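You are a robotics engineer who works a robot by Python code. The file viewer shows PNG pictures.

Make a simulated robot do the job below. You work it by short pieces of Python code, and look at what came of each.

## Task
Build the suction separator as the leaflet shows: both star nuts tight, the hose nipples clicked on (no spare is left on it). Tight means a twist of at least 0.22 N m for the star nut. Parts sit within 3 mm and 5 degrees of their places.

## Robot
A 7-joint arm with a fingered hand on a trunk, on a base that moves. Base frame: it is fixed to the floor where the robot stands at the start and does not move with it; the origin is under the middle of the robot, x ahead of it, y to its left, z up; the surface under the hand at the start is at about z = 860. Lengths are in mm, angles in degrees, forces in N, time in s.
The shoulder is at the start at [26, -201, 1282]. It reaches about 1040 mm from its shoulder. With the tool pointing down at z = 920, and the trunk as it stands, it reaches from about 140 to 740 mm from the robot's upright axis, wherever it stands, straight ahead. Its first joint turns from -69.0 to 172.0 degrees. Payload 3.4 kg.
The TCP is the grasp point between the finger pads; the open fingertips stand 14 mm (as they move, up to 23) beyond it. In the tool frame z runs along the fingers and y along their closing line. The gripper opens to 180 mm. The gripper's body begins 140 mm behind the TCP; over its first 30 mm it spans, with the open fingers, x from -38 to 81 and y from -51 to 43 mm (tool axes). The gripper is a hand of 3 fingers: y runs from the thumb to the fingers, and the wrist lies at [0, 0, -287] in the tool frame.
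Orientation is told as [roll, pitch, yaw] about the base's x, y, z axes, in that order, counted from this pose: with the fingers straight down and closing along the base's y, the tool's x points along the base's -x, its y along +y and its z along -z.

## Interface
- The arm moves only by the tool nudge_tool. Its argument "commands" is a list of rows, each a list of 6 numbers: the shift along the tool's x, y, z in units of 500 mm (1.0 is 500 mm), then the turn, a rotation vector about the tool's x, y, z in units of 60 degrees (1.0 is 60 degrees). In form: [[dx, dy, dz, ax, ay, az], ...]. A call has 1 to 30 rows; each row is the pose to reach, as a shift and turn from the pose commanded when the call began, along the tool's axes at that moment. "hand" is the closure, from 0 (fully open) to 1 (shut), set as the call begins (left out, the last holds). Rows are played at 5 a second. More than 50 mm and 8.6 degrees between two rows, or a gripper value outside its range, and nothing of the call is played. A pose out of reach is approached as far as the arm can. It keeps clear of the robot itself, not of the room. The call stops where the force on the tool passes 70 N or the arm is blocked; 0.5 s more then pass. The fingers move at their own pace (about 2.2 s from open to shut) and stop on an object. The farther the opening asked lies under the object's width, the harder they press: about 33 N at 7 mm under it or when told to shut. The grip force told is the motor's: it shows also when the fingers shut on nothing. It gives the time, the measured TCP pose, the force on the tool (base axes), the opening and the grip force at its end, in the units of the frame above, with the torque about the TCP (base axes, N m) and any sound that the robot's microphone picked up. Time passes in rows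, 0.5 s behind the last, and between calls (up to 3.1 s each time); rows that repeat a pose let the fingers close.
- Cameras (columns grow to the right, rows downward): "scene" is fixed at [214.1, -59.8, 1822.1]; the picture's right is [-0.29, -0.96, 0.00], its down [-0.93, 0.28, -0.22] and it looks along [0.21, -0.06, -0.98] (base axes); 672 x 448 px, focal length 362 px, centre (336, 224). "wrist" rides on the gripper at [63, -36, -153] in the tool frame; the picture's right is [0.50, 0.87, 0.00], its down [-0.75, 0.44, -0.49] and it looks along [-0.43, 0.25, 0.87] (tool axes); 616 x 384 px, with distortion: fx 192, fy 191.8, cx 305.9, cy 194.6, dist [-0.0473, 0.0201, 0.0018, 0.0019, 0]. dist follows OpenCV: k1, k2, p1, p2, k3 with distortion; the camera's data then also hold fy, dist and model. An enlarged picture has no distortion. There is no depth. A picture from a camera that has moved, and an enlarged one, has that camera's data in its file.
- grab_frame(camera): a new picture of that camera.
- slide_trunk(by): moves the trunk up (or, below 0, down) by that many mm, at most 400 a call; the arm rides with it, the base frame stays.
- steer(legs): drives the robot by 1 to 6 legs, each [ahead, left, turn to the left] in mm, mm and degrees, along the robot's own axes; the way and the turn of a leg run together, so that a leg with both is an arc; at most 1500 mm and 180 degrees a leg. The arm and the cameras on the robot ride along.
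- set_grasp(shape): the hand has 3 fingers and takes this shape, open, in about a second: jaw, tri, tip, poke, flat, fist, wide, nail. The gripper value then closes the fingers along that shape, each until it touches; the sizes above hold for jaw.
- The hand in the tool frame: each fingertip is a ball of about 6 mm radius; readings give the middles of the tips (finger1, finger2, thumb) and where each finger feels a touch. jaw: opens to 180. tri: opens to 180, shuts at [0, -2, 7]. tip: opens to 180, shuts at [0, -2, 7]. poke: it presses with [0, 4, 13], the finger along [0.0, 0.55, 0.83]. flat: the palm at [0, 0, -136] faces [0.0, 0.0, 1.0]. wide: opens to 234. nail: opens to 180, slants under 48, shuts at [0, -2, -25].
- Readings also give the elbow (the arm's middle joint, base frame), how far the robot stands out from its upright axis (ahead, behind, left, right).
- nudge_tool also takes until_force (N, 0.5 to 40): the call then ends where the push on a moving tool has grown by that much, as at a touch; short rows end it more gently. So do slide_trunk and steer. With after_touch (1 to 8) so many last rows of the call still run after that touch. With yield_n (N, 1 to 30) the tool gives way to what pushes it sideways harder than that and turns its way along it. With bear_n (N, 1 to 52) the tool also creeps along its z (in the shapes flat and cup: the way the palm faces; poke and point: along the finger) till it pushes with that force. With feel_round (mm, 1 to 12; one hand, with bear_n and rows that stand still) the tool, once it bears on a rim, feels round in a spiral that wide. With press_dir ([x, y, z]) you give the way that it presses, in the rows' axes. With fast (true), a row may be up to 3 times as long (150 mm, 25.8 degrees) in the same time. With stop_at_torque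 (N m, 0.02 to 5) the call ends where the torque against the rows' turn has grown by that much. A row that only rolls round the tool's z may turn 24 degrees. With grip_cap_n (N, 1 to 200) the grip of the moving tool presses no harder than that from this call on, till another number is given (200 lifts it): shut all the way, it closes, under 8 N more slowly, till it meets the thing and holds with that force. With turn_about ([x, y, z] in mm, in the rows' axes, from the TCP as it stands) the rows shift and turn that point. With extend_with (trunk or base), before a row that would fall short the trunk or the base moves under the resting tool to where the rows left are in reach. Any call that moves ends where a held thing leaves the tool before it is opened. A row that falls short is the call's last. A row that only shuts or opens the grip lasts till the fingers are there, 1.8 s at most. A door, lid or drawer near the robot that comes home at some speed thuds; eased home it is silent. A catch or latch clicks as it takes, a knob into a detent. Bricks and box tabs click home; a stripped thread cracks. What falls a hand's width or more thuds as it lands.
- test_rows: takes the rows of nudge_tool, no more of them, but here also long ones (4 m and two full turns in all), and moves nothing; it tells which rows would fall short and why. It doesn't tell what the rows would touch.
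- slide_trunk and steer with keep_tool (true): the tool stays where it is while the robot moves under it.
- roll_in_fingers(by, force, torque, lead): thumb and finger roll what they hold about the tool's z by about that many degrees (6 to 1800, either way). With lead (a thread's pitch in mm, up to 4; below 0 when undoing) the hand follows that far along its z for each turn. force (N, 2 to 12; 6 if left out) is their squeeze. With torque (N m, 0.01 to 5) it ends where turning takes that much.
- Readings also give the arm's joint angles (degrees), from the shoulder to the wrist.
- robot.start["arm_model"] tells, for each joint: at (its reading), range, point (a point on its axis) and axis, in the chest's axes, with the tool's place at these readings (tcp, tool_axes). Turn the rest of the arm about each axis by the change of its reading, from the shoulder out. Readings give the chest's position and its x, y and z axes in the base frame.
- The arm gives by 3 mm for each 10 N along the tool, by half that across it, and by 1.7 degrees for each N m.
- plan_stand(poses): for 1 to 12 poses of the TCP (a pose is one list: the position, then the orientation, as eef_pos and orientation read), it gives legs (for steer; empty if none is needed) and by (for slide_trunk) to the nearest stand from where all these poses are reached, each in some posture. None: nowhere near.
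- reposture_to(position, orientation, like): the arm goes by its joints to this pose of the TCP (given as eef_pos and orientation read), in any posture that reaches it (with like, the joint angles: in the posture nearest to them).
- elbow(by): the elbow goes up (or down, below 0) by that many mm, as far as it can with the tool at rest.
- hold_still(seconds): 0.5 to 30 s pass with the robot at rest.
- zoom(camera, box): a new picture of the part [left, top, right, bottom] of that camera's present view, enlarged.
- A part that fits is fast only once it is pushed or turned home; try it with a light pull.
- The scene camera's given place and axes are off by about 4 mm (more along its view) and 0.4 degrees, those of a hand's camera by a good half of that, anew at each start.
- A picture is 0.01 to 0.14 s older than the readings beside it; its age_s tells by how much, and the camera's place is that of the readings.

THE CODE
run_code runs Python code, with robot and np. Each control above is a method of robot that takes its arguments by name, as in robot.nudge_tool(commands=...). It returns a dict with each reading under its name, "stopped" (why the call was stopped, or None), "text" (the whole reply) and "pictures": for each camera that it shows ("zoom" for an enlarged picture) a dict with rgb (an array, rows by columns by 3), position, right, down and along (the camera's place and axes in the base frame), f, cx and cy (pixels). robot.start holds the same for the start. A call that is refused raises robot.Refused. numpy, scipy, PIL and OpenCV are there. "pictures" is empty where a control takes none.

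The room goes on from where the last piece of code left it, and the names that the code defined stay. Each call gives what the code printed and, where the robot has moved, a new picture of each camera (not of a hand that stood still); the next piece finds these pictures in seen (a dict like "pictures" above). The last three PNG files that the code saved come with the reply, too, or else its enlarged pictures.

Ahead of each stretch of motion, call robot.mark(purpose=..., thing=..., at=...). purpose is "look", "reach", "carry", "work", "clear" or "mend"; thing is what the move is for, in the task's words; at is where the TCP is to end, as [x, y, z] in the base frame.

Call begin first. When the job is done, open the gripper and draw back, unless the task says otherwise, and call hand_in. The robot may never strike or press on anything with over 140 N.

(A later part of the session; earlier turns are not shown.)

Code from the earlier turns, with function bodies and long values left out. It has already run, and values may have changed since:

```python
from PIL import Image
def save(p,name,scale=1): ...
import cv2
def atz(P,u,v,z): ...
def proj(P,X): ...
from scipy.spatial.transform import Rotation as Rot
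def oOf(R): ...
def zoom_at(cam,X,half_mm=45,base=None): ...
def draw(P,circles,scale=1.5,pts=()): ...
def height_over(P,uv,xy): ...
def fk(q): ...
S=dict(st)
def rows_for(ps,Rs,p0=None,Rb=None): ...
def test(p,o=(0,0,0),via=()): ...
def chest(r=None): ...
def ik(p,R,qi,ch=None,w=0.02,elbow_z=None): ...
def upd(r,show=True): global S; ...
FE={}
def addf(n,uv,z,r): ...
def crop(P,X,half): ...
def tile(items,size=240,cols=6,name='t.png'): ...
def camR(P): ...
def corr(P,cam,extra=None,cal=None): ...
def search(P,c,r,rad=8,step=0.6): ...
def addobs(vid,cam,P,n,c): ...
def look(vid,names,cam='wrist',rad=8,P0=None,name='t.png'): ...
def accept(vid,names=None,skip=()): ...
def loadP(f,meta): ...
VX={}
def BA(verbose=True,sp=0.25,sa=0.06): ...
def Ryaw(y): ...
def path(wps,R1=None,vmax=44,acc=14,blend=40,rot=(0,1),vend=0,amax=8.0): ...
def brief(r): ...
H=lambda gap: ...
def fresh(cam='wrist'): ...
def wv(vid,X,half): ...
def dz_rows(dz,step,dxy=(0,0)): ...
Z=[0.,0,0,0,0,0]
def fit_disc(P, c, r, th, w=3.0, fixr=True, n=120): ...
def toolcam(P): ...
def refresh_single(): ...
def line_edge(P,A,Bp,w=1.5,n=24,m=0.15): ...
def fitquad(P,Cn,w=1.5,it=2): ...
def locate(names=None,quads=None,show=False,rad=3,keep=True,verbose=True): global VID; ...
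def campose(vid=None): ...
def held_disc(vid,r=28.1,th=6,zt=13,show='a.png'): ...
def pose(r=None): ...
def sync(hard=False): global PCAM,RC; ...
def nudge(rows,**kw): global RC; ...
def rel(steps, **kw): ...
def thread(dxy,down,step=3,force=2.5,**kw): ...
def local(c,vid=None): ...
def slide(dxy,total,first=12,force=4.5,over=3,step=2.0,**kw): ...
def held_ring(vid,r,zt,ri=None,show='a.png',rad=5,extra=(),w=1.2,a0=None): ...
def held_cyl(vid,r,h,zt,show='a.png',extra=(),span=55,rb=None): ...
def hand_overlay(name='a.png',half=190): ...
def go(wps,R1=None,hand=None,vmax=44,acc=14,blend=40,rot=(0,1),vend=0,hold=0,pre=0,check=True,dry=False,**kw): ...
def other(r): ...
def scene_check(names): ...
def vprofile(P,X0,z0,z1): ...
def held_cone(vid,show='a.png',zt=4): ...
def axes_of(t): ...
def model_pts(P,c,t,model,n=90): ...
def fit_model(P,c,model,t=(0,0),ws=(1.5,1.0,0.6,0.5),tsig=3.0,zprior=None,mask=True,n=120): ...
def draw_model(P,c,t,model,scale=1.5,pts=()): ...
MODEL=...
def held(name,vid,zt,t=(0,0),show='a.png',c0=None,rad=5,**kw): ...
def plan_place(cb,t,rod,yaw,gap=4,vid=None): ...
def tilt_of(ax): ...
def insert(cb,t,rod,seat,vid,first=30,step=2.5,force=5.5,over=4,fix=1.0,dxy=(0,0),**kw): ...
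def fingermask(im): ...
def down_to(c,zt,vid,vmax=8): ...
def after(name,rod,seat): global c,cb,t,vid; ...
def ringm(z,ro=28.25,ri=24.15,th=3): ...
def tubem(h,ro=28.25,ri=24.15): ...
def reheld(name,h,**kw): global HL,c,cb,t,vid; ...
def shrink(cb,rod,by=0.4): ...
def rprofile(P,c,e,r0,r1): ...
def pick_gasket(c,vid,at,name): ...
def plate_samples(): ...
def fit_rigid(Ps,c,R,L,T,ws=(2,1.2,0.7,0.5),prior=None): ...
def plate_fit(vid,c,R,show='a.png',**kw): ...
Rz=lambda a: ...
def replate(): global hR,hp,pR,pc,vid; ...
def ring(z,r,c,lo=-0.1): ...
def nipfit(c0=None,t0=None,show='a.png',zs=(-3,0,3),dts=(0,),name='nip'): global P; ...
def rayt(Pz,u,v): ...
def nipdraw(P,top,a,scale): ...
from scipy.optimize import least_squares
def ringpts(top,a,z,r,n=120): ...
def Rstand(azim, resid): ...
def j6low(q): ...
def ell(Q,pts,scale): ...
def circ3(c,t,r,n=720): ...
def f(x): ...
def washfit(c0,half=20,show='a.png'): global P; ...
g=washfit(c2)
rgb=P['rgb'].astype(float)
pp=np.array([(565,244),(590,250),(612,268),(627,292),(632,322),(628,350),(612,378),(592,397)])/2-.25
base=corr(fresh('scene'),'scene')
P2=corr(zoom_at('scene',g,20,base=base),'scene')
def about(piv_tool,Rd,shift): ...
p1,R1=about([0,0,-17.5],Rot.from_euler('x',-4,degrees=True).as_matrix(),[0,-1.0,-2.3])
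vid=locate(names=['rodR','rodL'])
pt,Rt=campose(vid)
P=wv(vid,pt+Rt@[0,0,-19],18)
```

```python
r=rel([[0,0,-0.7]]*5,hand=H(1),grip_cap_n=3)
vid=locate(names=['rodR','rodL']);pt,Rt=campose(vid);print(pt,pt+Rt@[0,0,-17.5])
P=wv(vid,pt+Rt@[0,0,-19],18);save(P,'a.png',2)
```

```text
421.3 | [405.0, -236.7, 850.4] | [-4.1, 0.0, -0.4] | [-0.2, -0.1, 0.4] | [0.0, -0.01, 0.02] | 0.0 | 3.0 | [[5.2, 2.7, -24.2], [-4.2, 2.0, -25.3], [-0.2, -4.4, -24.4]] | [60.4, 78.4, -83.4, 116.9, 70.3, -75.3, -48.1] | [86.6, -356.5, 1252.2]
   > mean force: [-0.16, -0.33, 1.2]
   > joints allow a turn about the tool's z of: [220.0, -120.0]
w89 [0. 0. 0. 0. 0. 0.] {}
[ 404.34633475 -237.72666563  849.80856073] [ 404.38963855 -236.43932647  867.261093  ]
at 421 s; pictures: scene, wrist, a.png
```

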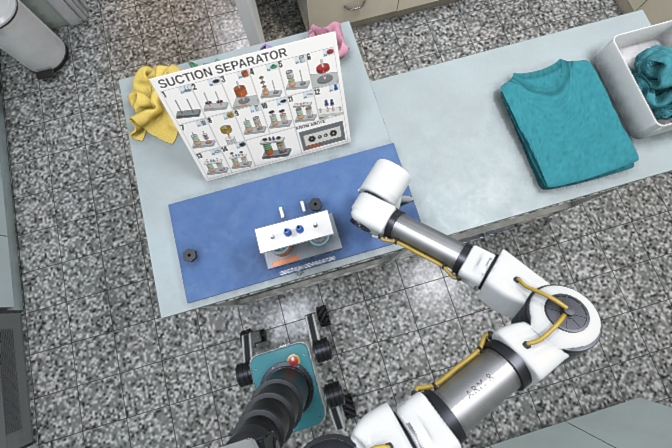

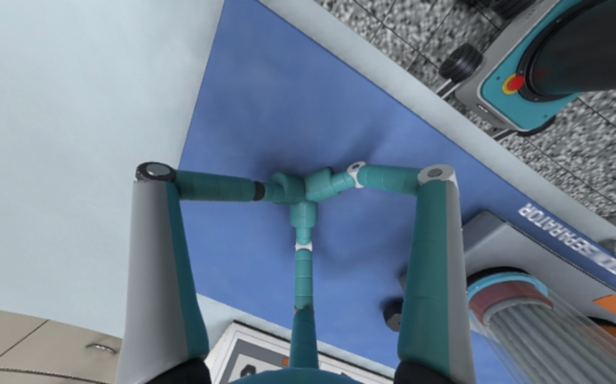

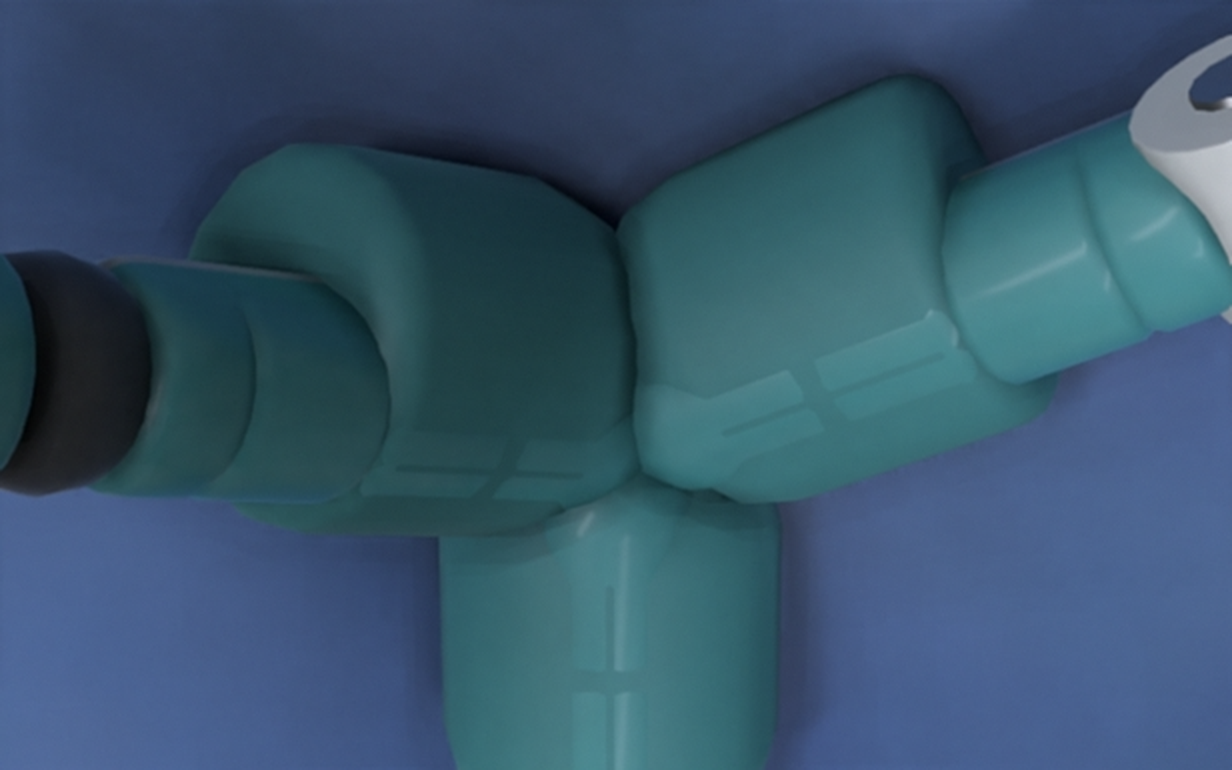

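```python
r=rel([[0,0,2],[0,0,6],[0,0,14],[0,0,22],[0,0,30],[0,0,34]])
vid=locate(names=['rodR','rodL']);pt,Rt=campose(vid);print(pt)
P=wv(vid,pt+Rt@[0,0,-10],25);Image.fromarray(draw(P,[(g,4.3),(g,8)],2)).save('a.png')
```

```text
422.9 | [403.8, -239.6, 883.5] | [-4.1, 0.0, -0.4] | [0.1, -0.7, -0.5] | [0.0, 0.01, -0.03] | 0.0 | 3.5 | [[5.7, 2.1, -26.1], [-4.2, 2.0, -25.3], [-0.2, -4.4, -24.4]] | [62.6, 79.9, -80.9, 118.9, 73.1, -79.0, -48.7] | [78.4, -358.4, 1264.0]
   > joints allow a turn about the tool's z of: [220.0, -120.0]
w90 [0. 0. 0. 0. 0. 0.] {}
[ 404.52470965 -237.89928937  883.80341926]
at 423 s; pictures: scene, wrist, a.png
```

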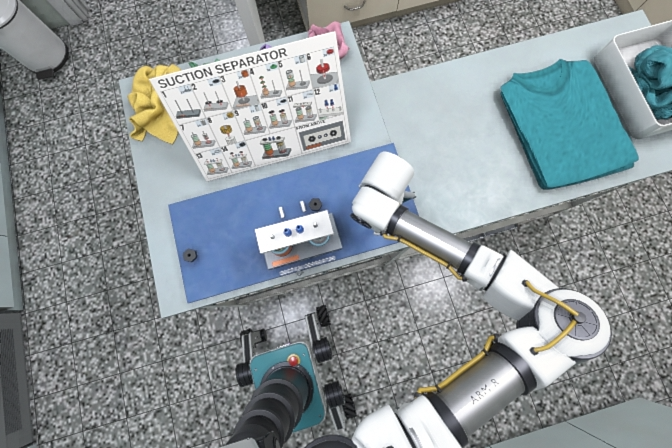

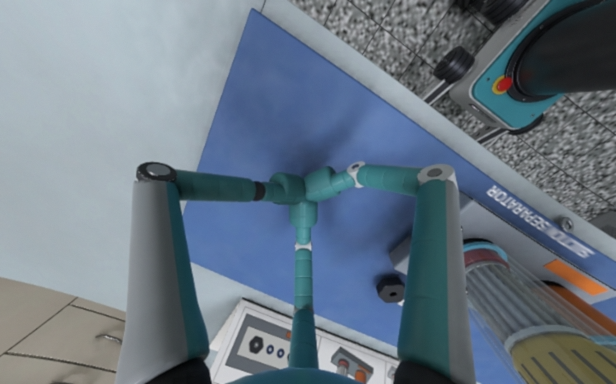

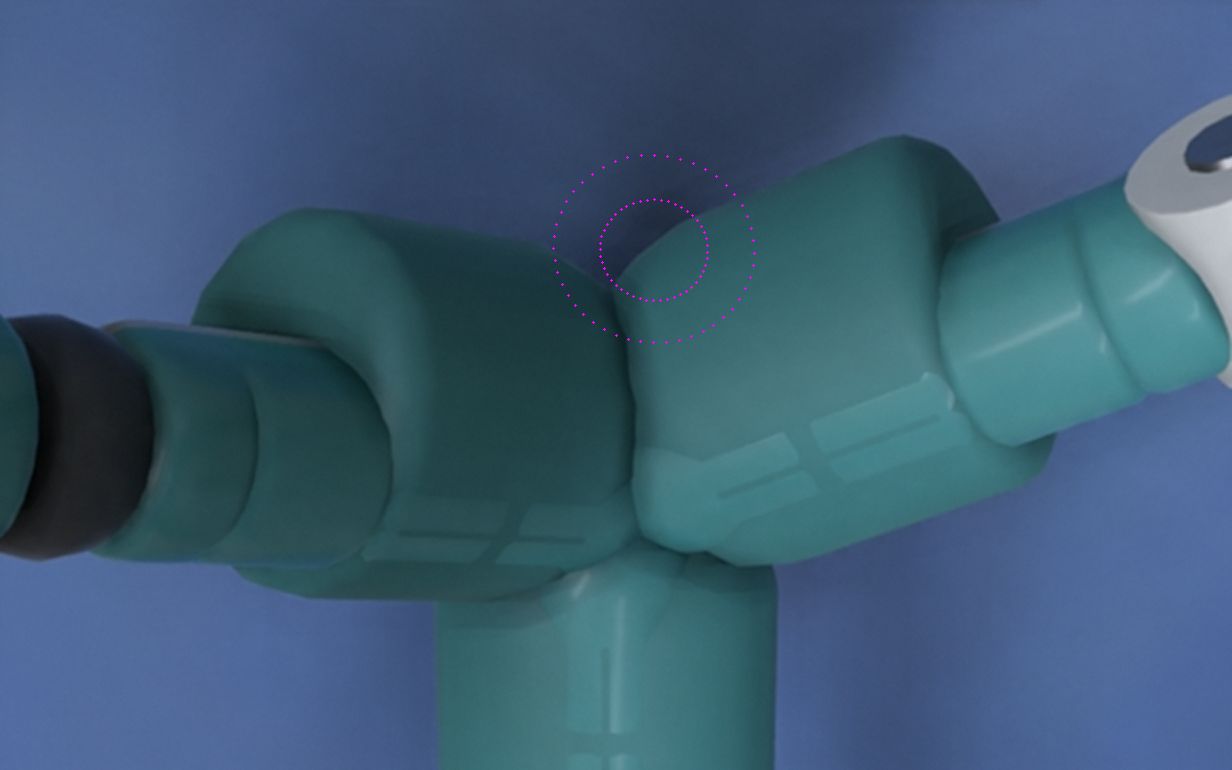

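```python
rod=FE['rodR'][0]
tips=np.array(S['fingertips']);print(tips.mean(0))
tg=rod+[0,0,6-17.3];robot.mark(purpose='carry',thing='washer',at=[float(tg[0]),float(tg[1]),float(tg[2]-7)])
go([[403,-225,990],[395,-150,1052],[tg[0],tg[1]-6,1048],tg],Ryaw(0),blend=[50,40,14],vmax=26,acc=7,rot=(0,0.7))
vid=locate();pt,Rt=campose(vid);print(pt,oOf(Rt),'rod in tool',Rt.T@(rod-pt))
P=wv(vid,pt+Rt@[0,0,-15],30);Image.fromarray(draw(P,[(rod,3),(rod-[0,0,20.3],4)],2)).save('a.png')
base=corr(fresh('scene'),'scene');P2=corr(zoom_at('scene',g,90,base=base),'scene');save(P2,'b.png',1.5)
```

```text
[  0.43333333  -0.1        -25.26666667]
426.5 | [388.1, -59.4, 1027.2] | [0.3, -0.1, 0.0] | [-0.1, 0.4, 0.5] | [0.02, 0.01, 0.01] | 0.0 | 2.6 | [[5.7, 2.1, -26.1], [-4.2, 2.0, -25.3], [-0.2, -4.4, -24.4]] | [76.9, 69.1, -71.7, 135.7, 90.2, -97.2, -24.3] | [153.9, -333.4, 1272.9]
   > joints allow a turn about the tool's z of: [190.0, -140.0]
w91 [ 0.01 -0.25 -0.21  0.01  0.01  0.01] {'nip1': 0.5, 'nip2': 0.5}
[ 389.27913257  -59.81108578 1027.57506265] [ 0.22570637  0.0266777  -0.05351488] rod in tool [ -0.949041    -0.05618788 -10.63601221]
at 427 s; pictures: scene, wrist, a.png, b.png
```

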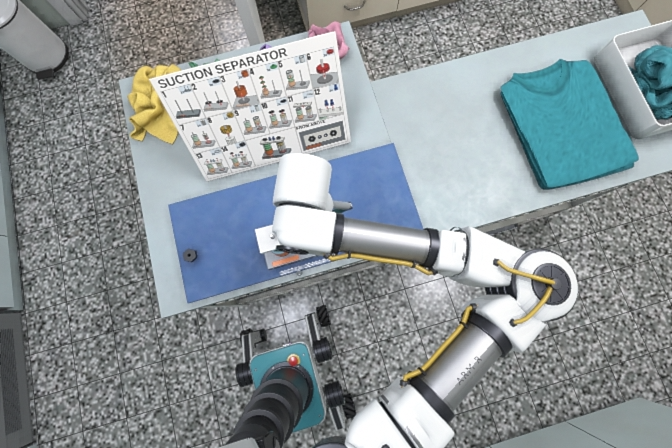

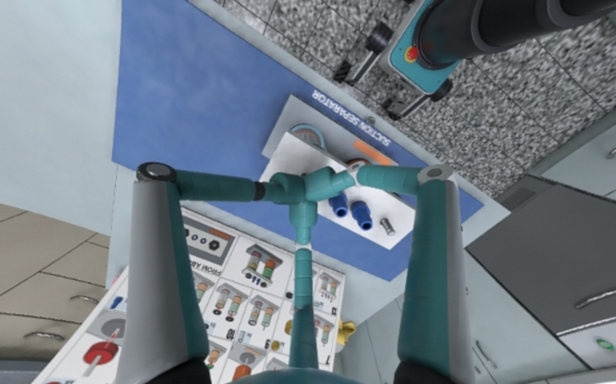

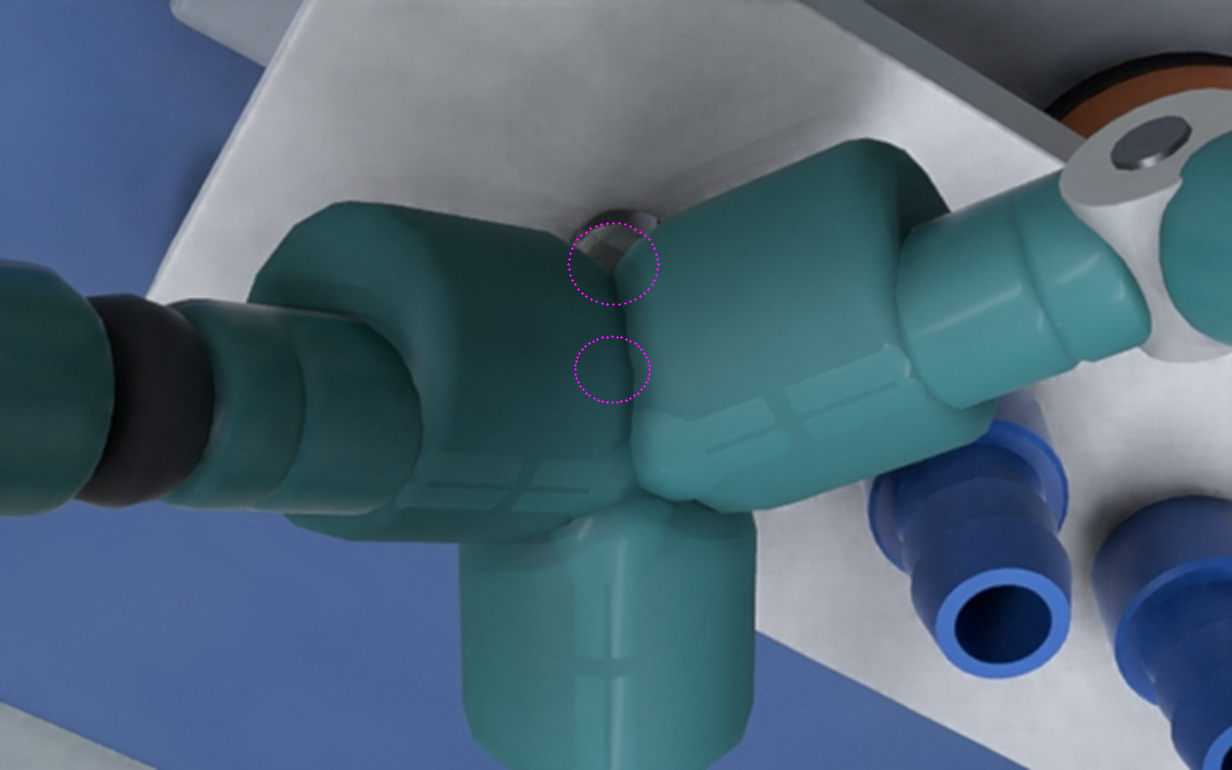

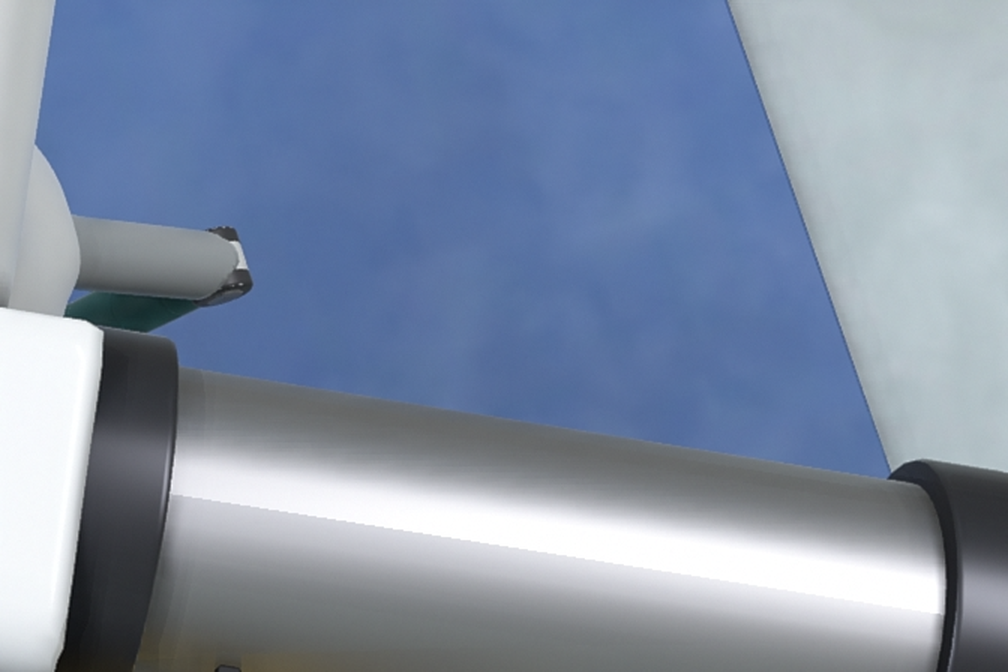

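```python
d=np.array([rod[0]-pt[0]+0.3,rod[1]-pt[1],0]);d[:2]*=0.7;print(d)
r=rel([d+[0,0,-z] for z in (1.5,3.5,5.5,6.5,7.3,8.0)],until_force=3.0)
vid=locate();pt,Rt=campose(vid);print(pt,oOf(Rt),'rod in tool',Rt.T@(rod-pt))
P=wv(vid,pt+Rt@[0,0,-15],20);Image.fromarray(draw(P,[(rod,3),(rod-[0,0,20.3],4)],2)).save('a.png')
```

```text
[ 0.8777307  -0.06928389  0.        ]
428.2 | [391.1, -58.4, 1019.9] | [0.4, -0.1, 0.0] | [-0.7, -0.3, 0.1] | [0.02, -0.02, -0.02] | 0.0 | 3.2 | [[5.7, 3.8, -25.5], [-4.2, 2.4, -24.9], [-0.3, -6.0, -23.9]] | [76.0, 69.0, -72.2, 135.4, 89.1, -96.5, -24.5] | [151.4, -335.8, 1270.5]
   > touch: [-, -, [0.3, -2.3, -22.4]]
   > joints allow a turn about the tool's z of: [190.0, -140.0]
   > heard: thud
   > stopped in row 6: the force on the tool changed by as much as was asked; the commanded pose now lies on the row's line, as far along as the tool got
w92 [-0.07  0.81 -0.16 -0.05 -0.    0.03] {'nip1': 0.2, 'nip2': 0.4}
[ 390.99732039  -59.35147215 1019.89591068] [ 0.29903113 -0.06260395 -0.08489121] rod in tool [  0.74344675  -0.46412653 -18.31791231]
at 428 s; pictures: scene, wrist, a.png
```

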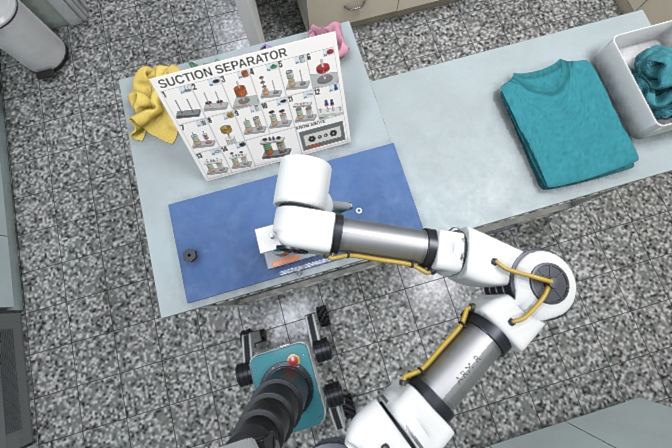

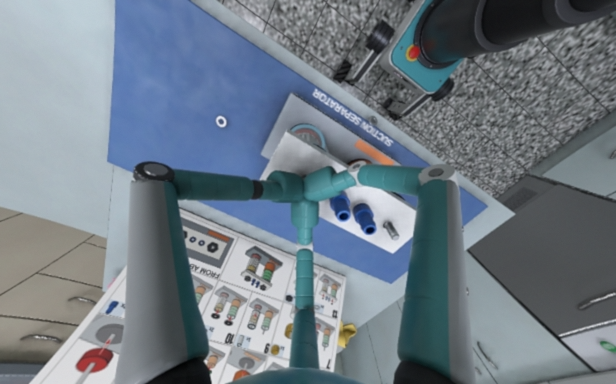

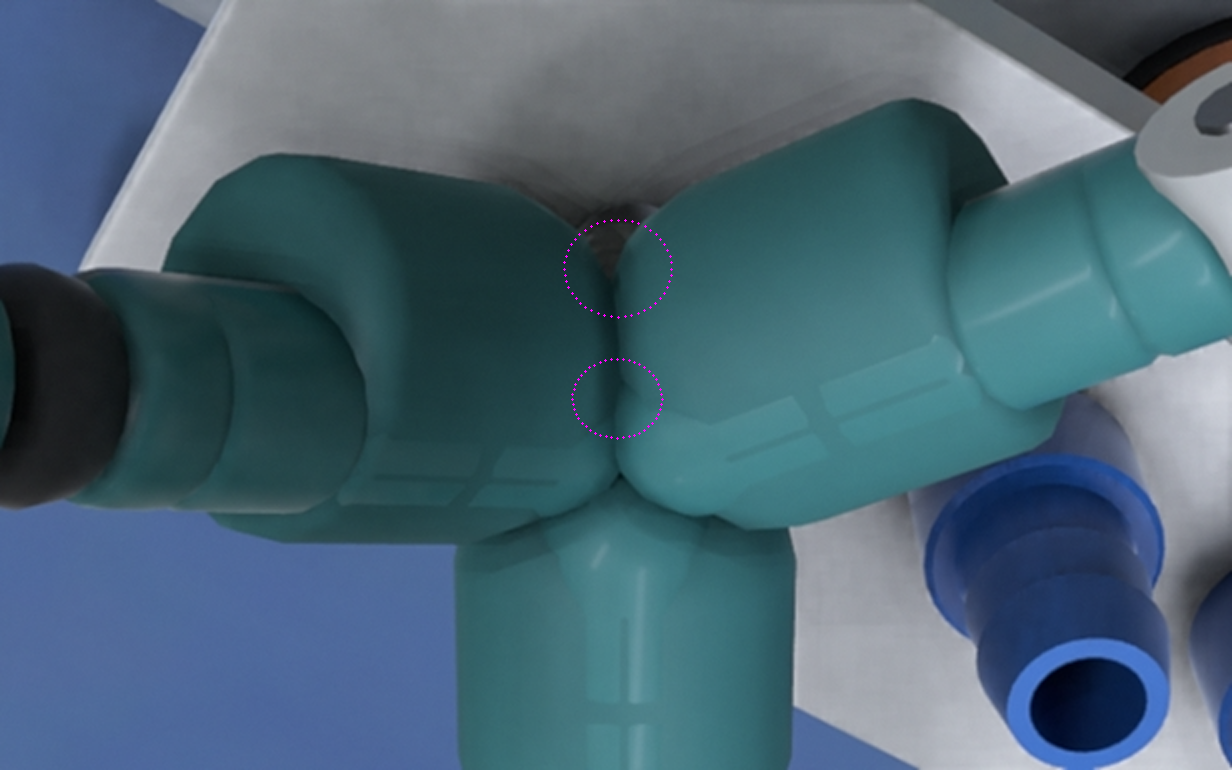

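```python
pt,Rt=campose(vid)
W0=corr(fresh(),'wrist',VX.get(vid))
Zq=corr(robot.zoom(camera='wrist',box=[170,90,273,154])['pictures']['zoom'],'wrist',VX.get(vid))
gray=Zq['rgb'].astype(float).min(2);vv,uu=np.nonzero(gray>150);g0=np.array(atz(Zq,uu.mean(),vv.mean(),869.4));print(g0)
g=washfit(g0,show='a.png')
z1=robot.zoom(camera='wrist',box=[220,130,390,236])['pictures']['zoom'];save(z1,'b.png',2)
print(S['fingertips'])
```

```text
[ 429.37359712 -183.26887025  869.4       ]
washer [ 429.5  -183.17  869.4 ] 4.36 1.0 7.77 1.0 in tool [ -38.52 -124.55  149.89] tool [ 391.    -59.35 1019.9 ] [ 0.3  -0.06 -0.08]
[[5.7, 3.8, -25.5], [-4.2, 2.4, -24.9], [-0.3, -6.0, -23.9]]
at 428 s; pictures: a.png, b.png
```

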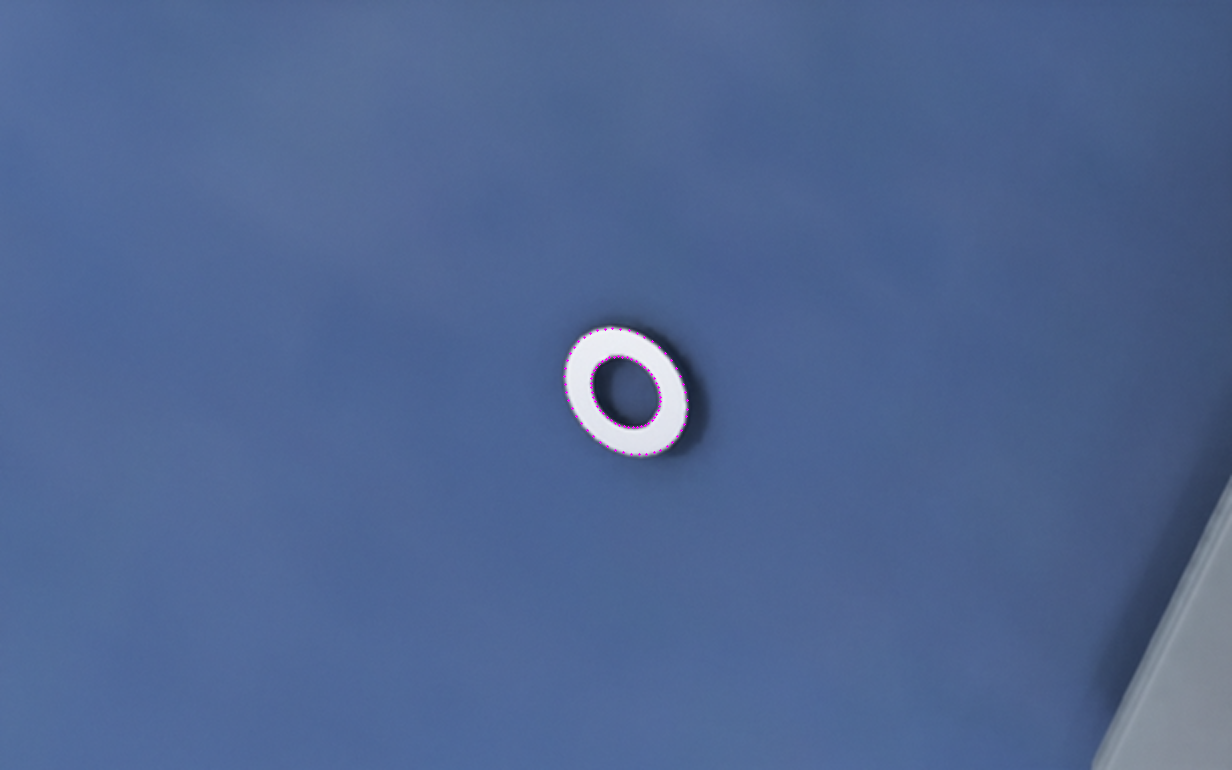

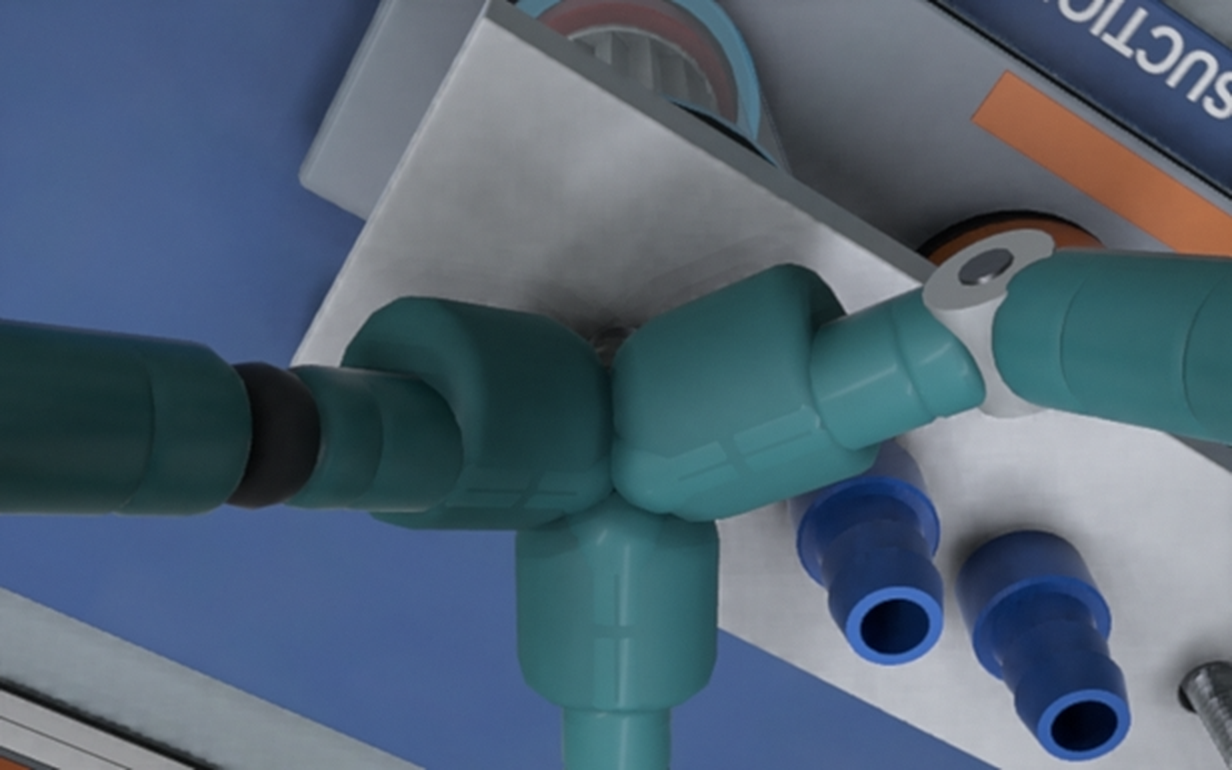

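```python
Z1=corr(z1,'wrist',VX.get(vid))
for nm,(u,v),ang,ws_,ball in [('thumb',(280,435),-90,(0,),(5.5,-24.4)),('f1',(986,267),30,(6,7,8),(6.3,-25))]:
    o,d=rayt(Z1,u/2,v/2);e=np.array([np.cos(np.radians(ang)),np.sin(np.radians(ang)),0]);n=np.array([-e[1],e[0],0]);n*=np.sign(n@o)
    for w in ws_:
        X=o+d*(w-n@o)/(n@d);dr,dz=X@e-ball[0],ball[1]-X[2];print(nm,w,'radius',round(X@e,1),'z',round(X[2],1),'len',round(np.hypot(dr,dz),1),'slant',round(np.degrees(np.arctan2(dr,dz)),1))
```

```text
thumb 0 radius 33.6 z -46.6 len 35.8 slant 51.8
f1 6 radius 44.0 z -32.2 len 38.4 slant 79.2
f1 7 radius 43.9 z -34.3 len 38.8 slant 76.1
f1 8 radius 43.8 z -36.4 len 39.2 slant 73.1
at 428 s; pictures: none, as the robot has not moved
```

```python
Rw=Rot.from_euler('x',-3,degrees=True).as_matrix()@Ryaw(0)
PIV=np.array([0,-1.0,-17.5])
tp=np.array([g[0],g[1],868.0])-Rw@PIV
robot.mark(purpose='mend',thing='washer',at=[float(x) for x in tp])
p0,_=pose()
go([p0+[0,-3,22],[415,-160,1035],[tp[0],tp[1]-3,930],tp+[0,0,6]],Rw,hand=H(17),blend=[12,50,30],vmax=32,acc=8)
vid=locate(names=['rodR','rodL']);g=washfit(g)
c,t,info,sd=fit_model(P,g,MODEL['wash']['m'],ws=(0.6,0.4),tsig=0.1);pt,Rt=campose(vid);print('by size',c.round(2),sd.round(2),'pivot',(pt+Rt@PIV).round(2))
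```

```text
431.6 | [430.9, -183.3, 858.5] | [-2.7, 0.1, -0.1] | [-0.2, -0.1, -1.0] | [0.02, 0.02, 0.02] | 16.4 | 0.1 | [[13.1, 7.8, -24.9], [-11.5, 7.6, -24.6], [0.4, -15.0, -23.9]] | [62.7, 72.6, -82.5, 117.2, 71.3, -79.0, -43.5] | [117.5, -343.6, 1234.9]
   > joints allow a turn about the tool's z of: [220.0, -130.0]
w93 [0. 0. 0. 0. 0. 0.] {}
washer [ 428.68 -182.57  869.4 ] 4.45 1.0 7.79 0.84 in tool [  1.53   0.51 -12.86] tool [ 430.19 -183.72  856.58] [-2.84  0.1  -0.1 ]
by size [ 428.98 -182.44  868.73] [0.17 0.08 0.38 0.1  0.1 ] pivot [ 430.22 -183.85  874.1 ]
at 432 s; pictures: scene, wrist, a.png
```

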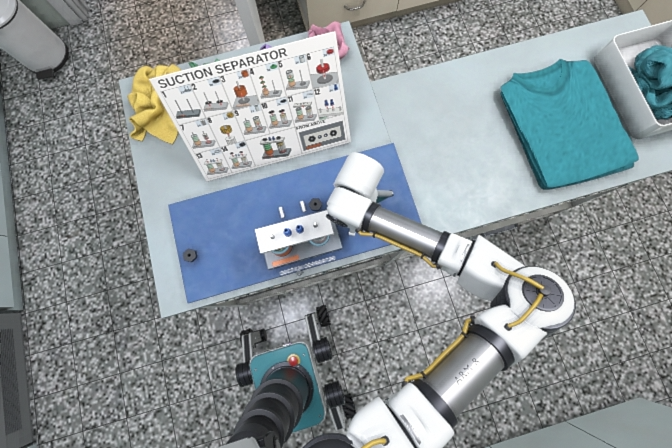

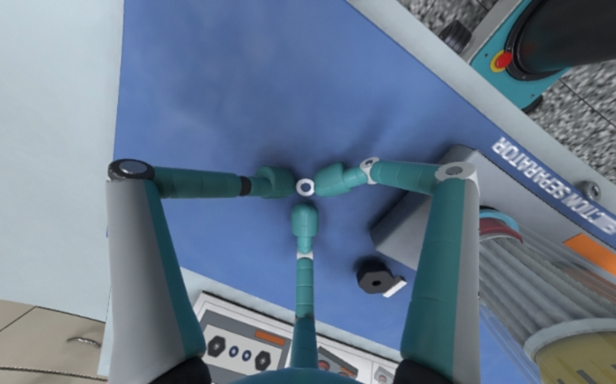

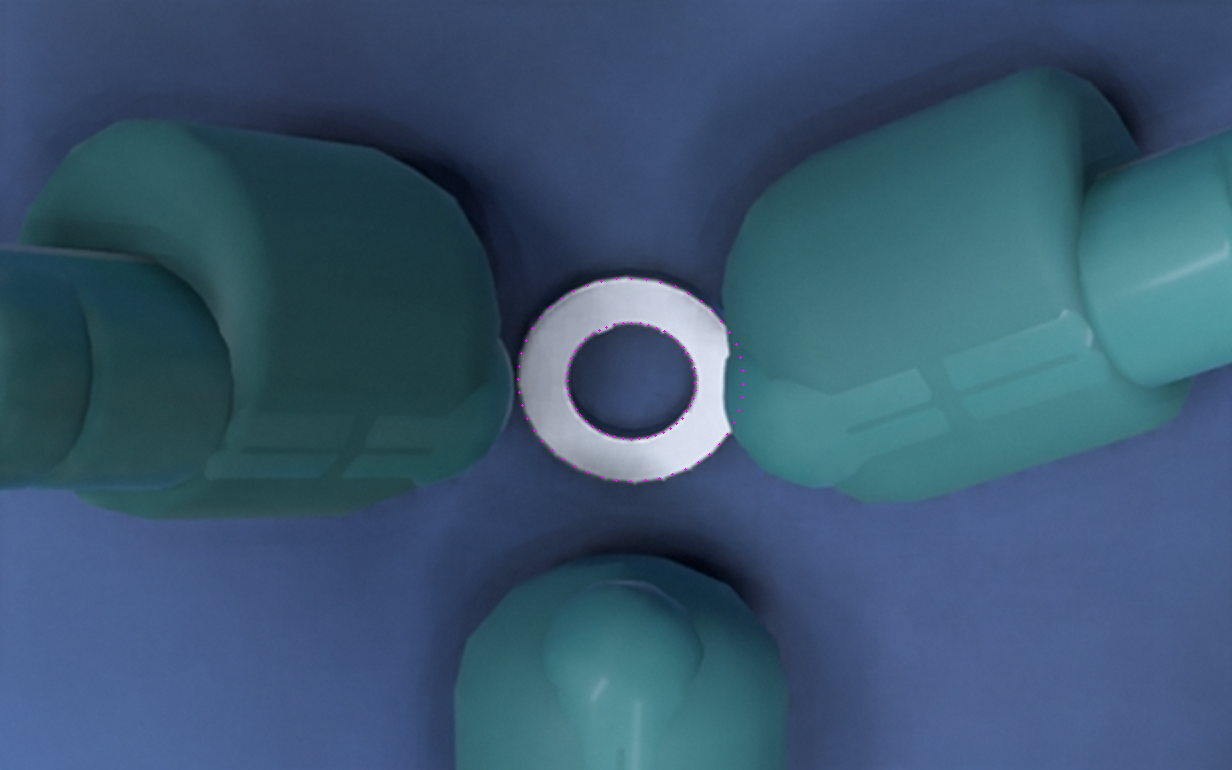

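```python
d=np.array([428.85,-182.5,0])-(pt+Rt@PIV)*[1,1,0];d[:2]*=0.8;print(d)
r=rel([d+[0,0,-z] for z in (1.5,3.5,5.2,6.3)])
def wsize():
    global g,c,t,pt,Rt,vid
    vid=locate(names=['rodR','rodL'],verbose=False);g=washfit(g)
    c,t,info,sd=fit_model(P,g,MODEL['wash']['m'],ws=(0.6,0.4),tsig=0.1);pt,Rt=campose(vid);print('by size',c.round(2),'pivot',(pt+Rt@PIV).round(2),'pivot over washer top',round((pt+Rt@PIV)[2]-c[2],2))
wsize()
```

```text
[-1.09314047  1.080746    0.        ]
432.8 | [429.5, -183.5, 851.2] | [-2.7, 0.0, -0.1] | [0.1, -0.1, -0.2] | [0.01, 0.01, -0.01] | 16.4 | 0.0 | [[13.1, 7.8, -24.9], [-11.5, 7.6, -24.6], [0.4, -15.0, -23.9]] | [62.0, 72.4, -82.8, 117.1, 70.6, -78.3, -43.3] | [118.1, -340.9, 1233.0]
   > joints allow a turn about the tool's z of: [220.0, -130.0]
washer [ 428.71 -183.3   869.4 ] 4.48 1.0 7.85 0.87 in tool [ -0.09  -0.57 -17.8 ] tool [ 428.62 -183.63  851.59] [-2.88 -0.02 -0.11]
by size [ 428.61 -183.37  869.63] pivot [ 428.61 -183.75  869.12] pivot over washer top -0.51
at 433 s; pictures: scene, wrist, a.png
```

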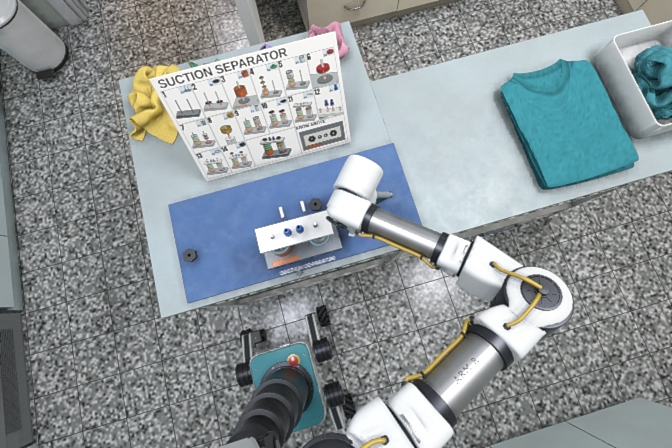

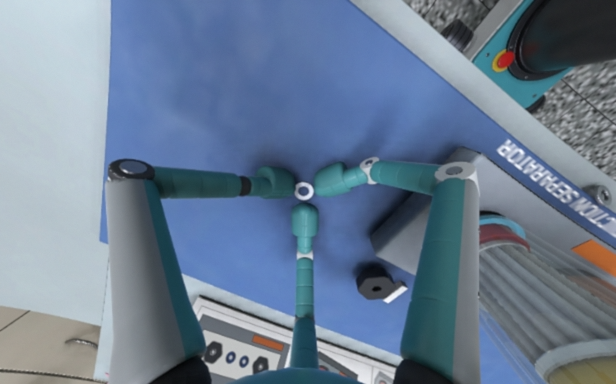

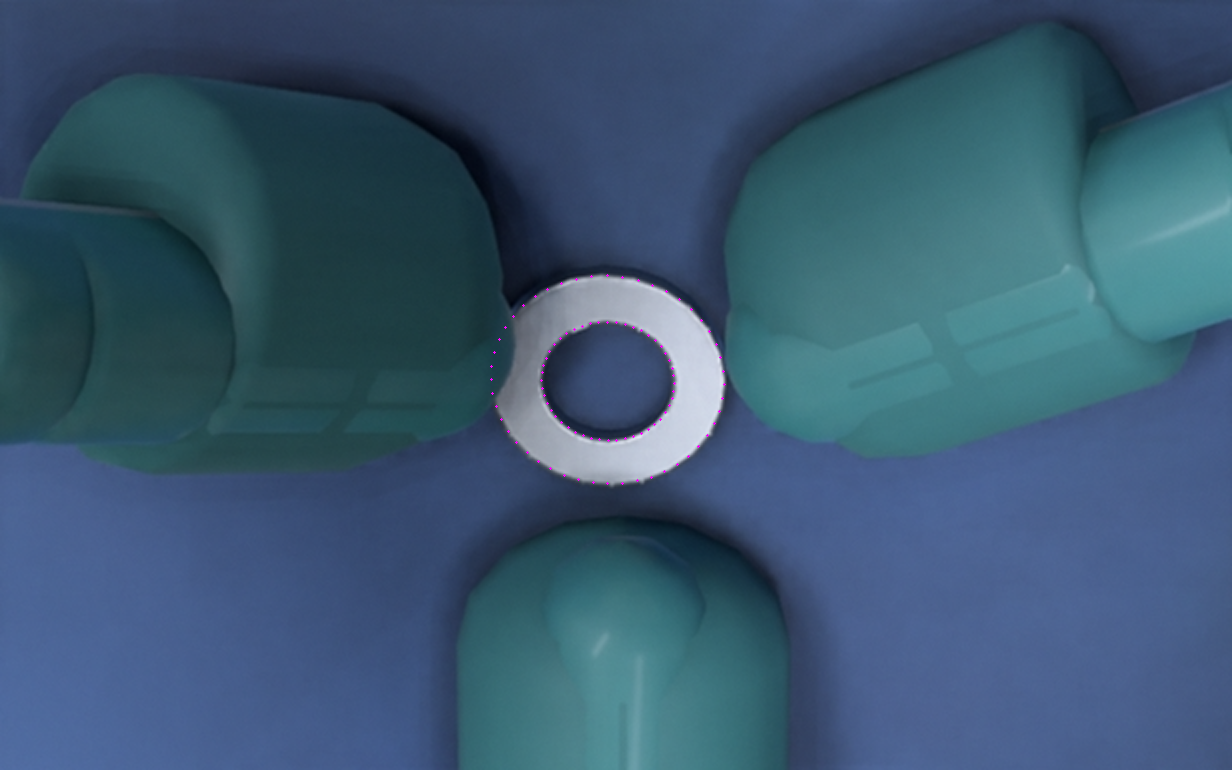

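```python
r=rel([[0,0,-0.6],[0,0,-1.1]])
wsize()
```

```text
433.2 | [429.0, -183.0, 850.7] | [-2.7, 0.0, -0.1] | [0.4, 0.6, -0.3] | [-0.01, 0.01, 0.01] | 16.4 | 0.2 | [[13.1, 7.8, -24.9], [-11.5, 7.6, -24.6], [0.4, -15.0, -23.9]] | [62.0, 72.4, -82.8, 117.2, 70.5, -78.3, -43.2] | [118.1, -340.9, 1233.0]
   > joints allow a turn about the tool's z of: [220.0, -130.0]
washer [ 428.12 -182.07  869.4 ] 4.45 1.0 7.79 0.83 in tool [ -0.07  -1.33 -19.37] tool [ 428.04 -181.67  849.99] [-2.75  0.04 -0.11]
by size [ 428.52 -181.92  868.59] pivot [ 428.05 -181.83  867.51] pivot over washer top -1.08
at 433 s; pictures: scene, wrist, a.png
```

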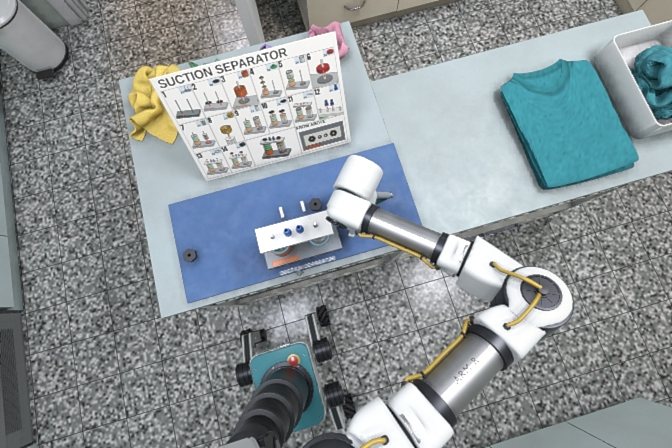

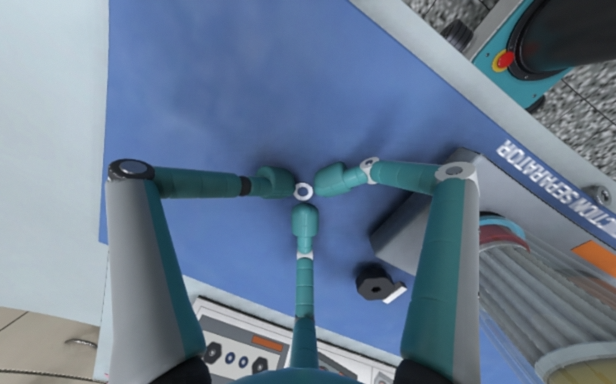

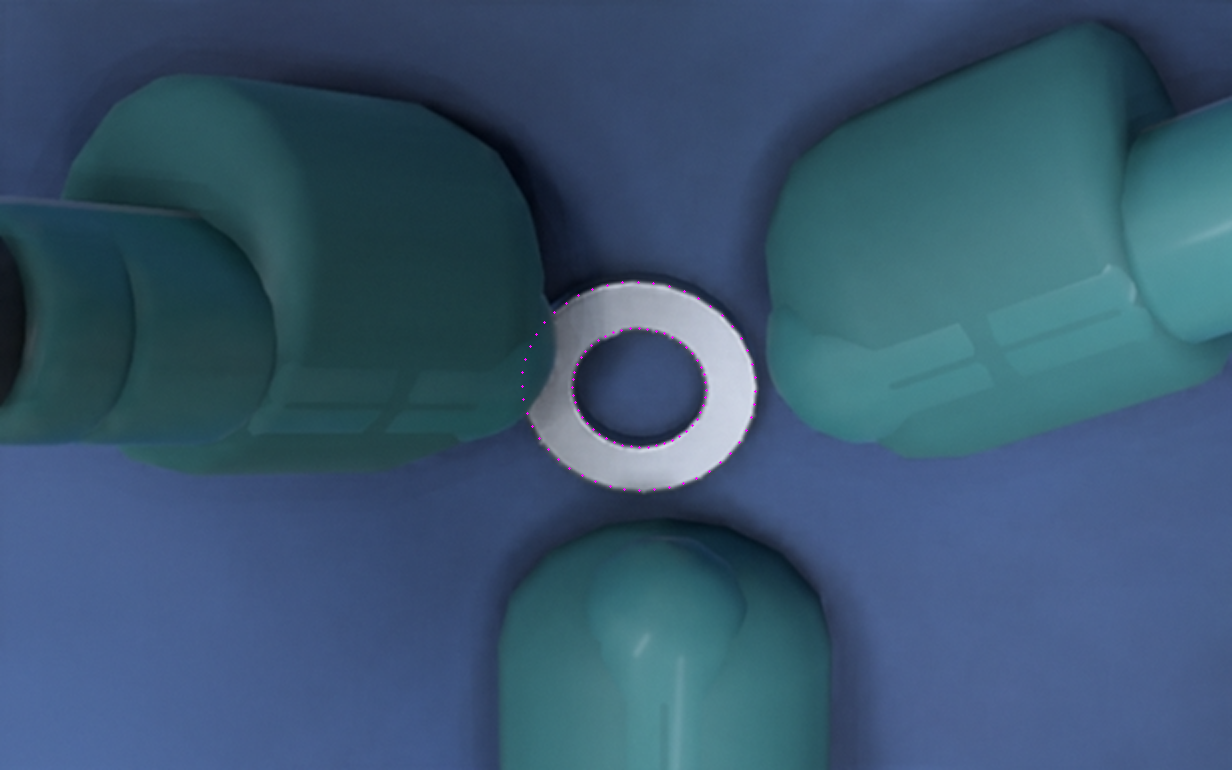

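```python
r=rel([[0,0,-0.5],[0,0,-0.5]])
wsize()
r=nudge([Z]*5,hand=H(4),grip_cap_n=2)
vid=locate(names=['rodR','rodL'],verbose=False);pt,Rt=campose(vid)
P=wv(vid,pt+Rt@[0,0,-19],18);save(P,'b.png',2)
```

```text
433.9 | [427.5, -182.5, 851.2] | [-2.7, 0.0, -0.1] | [1.0, -0.5, -0.5] | [-0.03, 0.03, -0.01] | 16.4 | 0.1 | [[13.1, 7.8, -24.9], [-11.5, 7.6, -24.6], [0.4, -15.0, -23.9]] | [62.0, 72.4, -82.8, 117.2, 70.5, -78.3, -43.2] | [118.1, -340.9, 1233.0]
   > joints allow a turn about the tool's z of: [220.0, -130.0]
washer [ 428.13 -181.98  869.4 ] 4.45 1.0 7.8 0.86 in tool [ -0.2   -1.26 -19.48] tool [ 427.92 -181.66  849.88] [-2.74  0.05 -0.11]
by size [ 428.48 -181.85  868.7 ] pivot [ 427.94 -181.82  867.41] pivot over washer top -1.3
435.5 | [427.8, -182.3, 851.1] | [-2.7, 0.0, -0.1] | [-0.8, 0.3, 0.6] | [0.01, -0.01, 0.0] | 6.6 | 1.7 | [[9.3, 5.0, -23.7], [-9.3, 5.3, -23.9], [0.4, -10.4, -25.4]] | [62.0, 72.4, -82.8, 117.1, 70.5, -78.3, -43.2] | [118.1, -340.9, 1233.0]
   > mean force: [0.09, 0.03, 0.51]
   > touch: [[8.0, 2.3, -19.0], [-7.0, 2.2, -19.1], [-0.5, -8.8, -17.6]]
   > joints allow a turn about the tool's z of: [220.0, -130.0]
at 436 s; pictures: scene, wrist, a.png, b.png
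```

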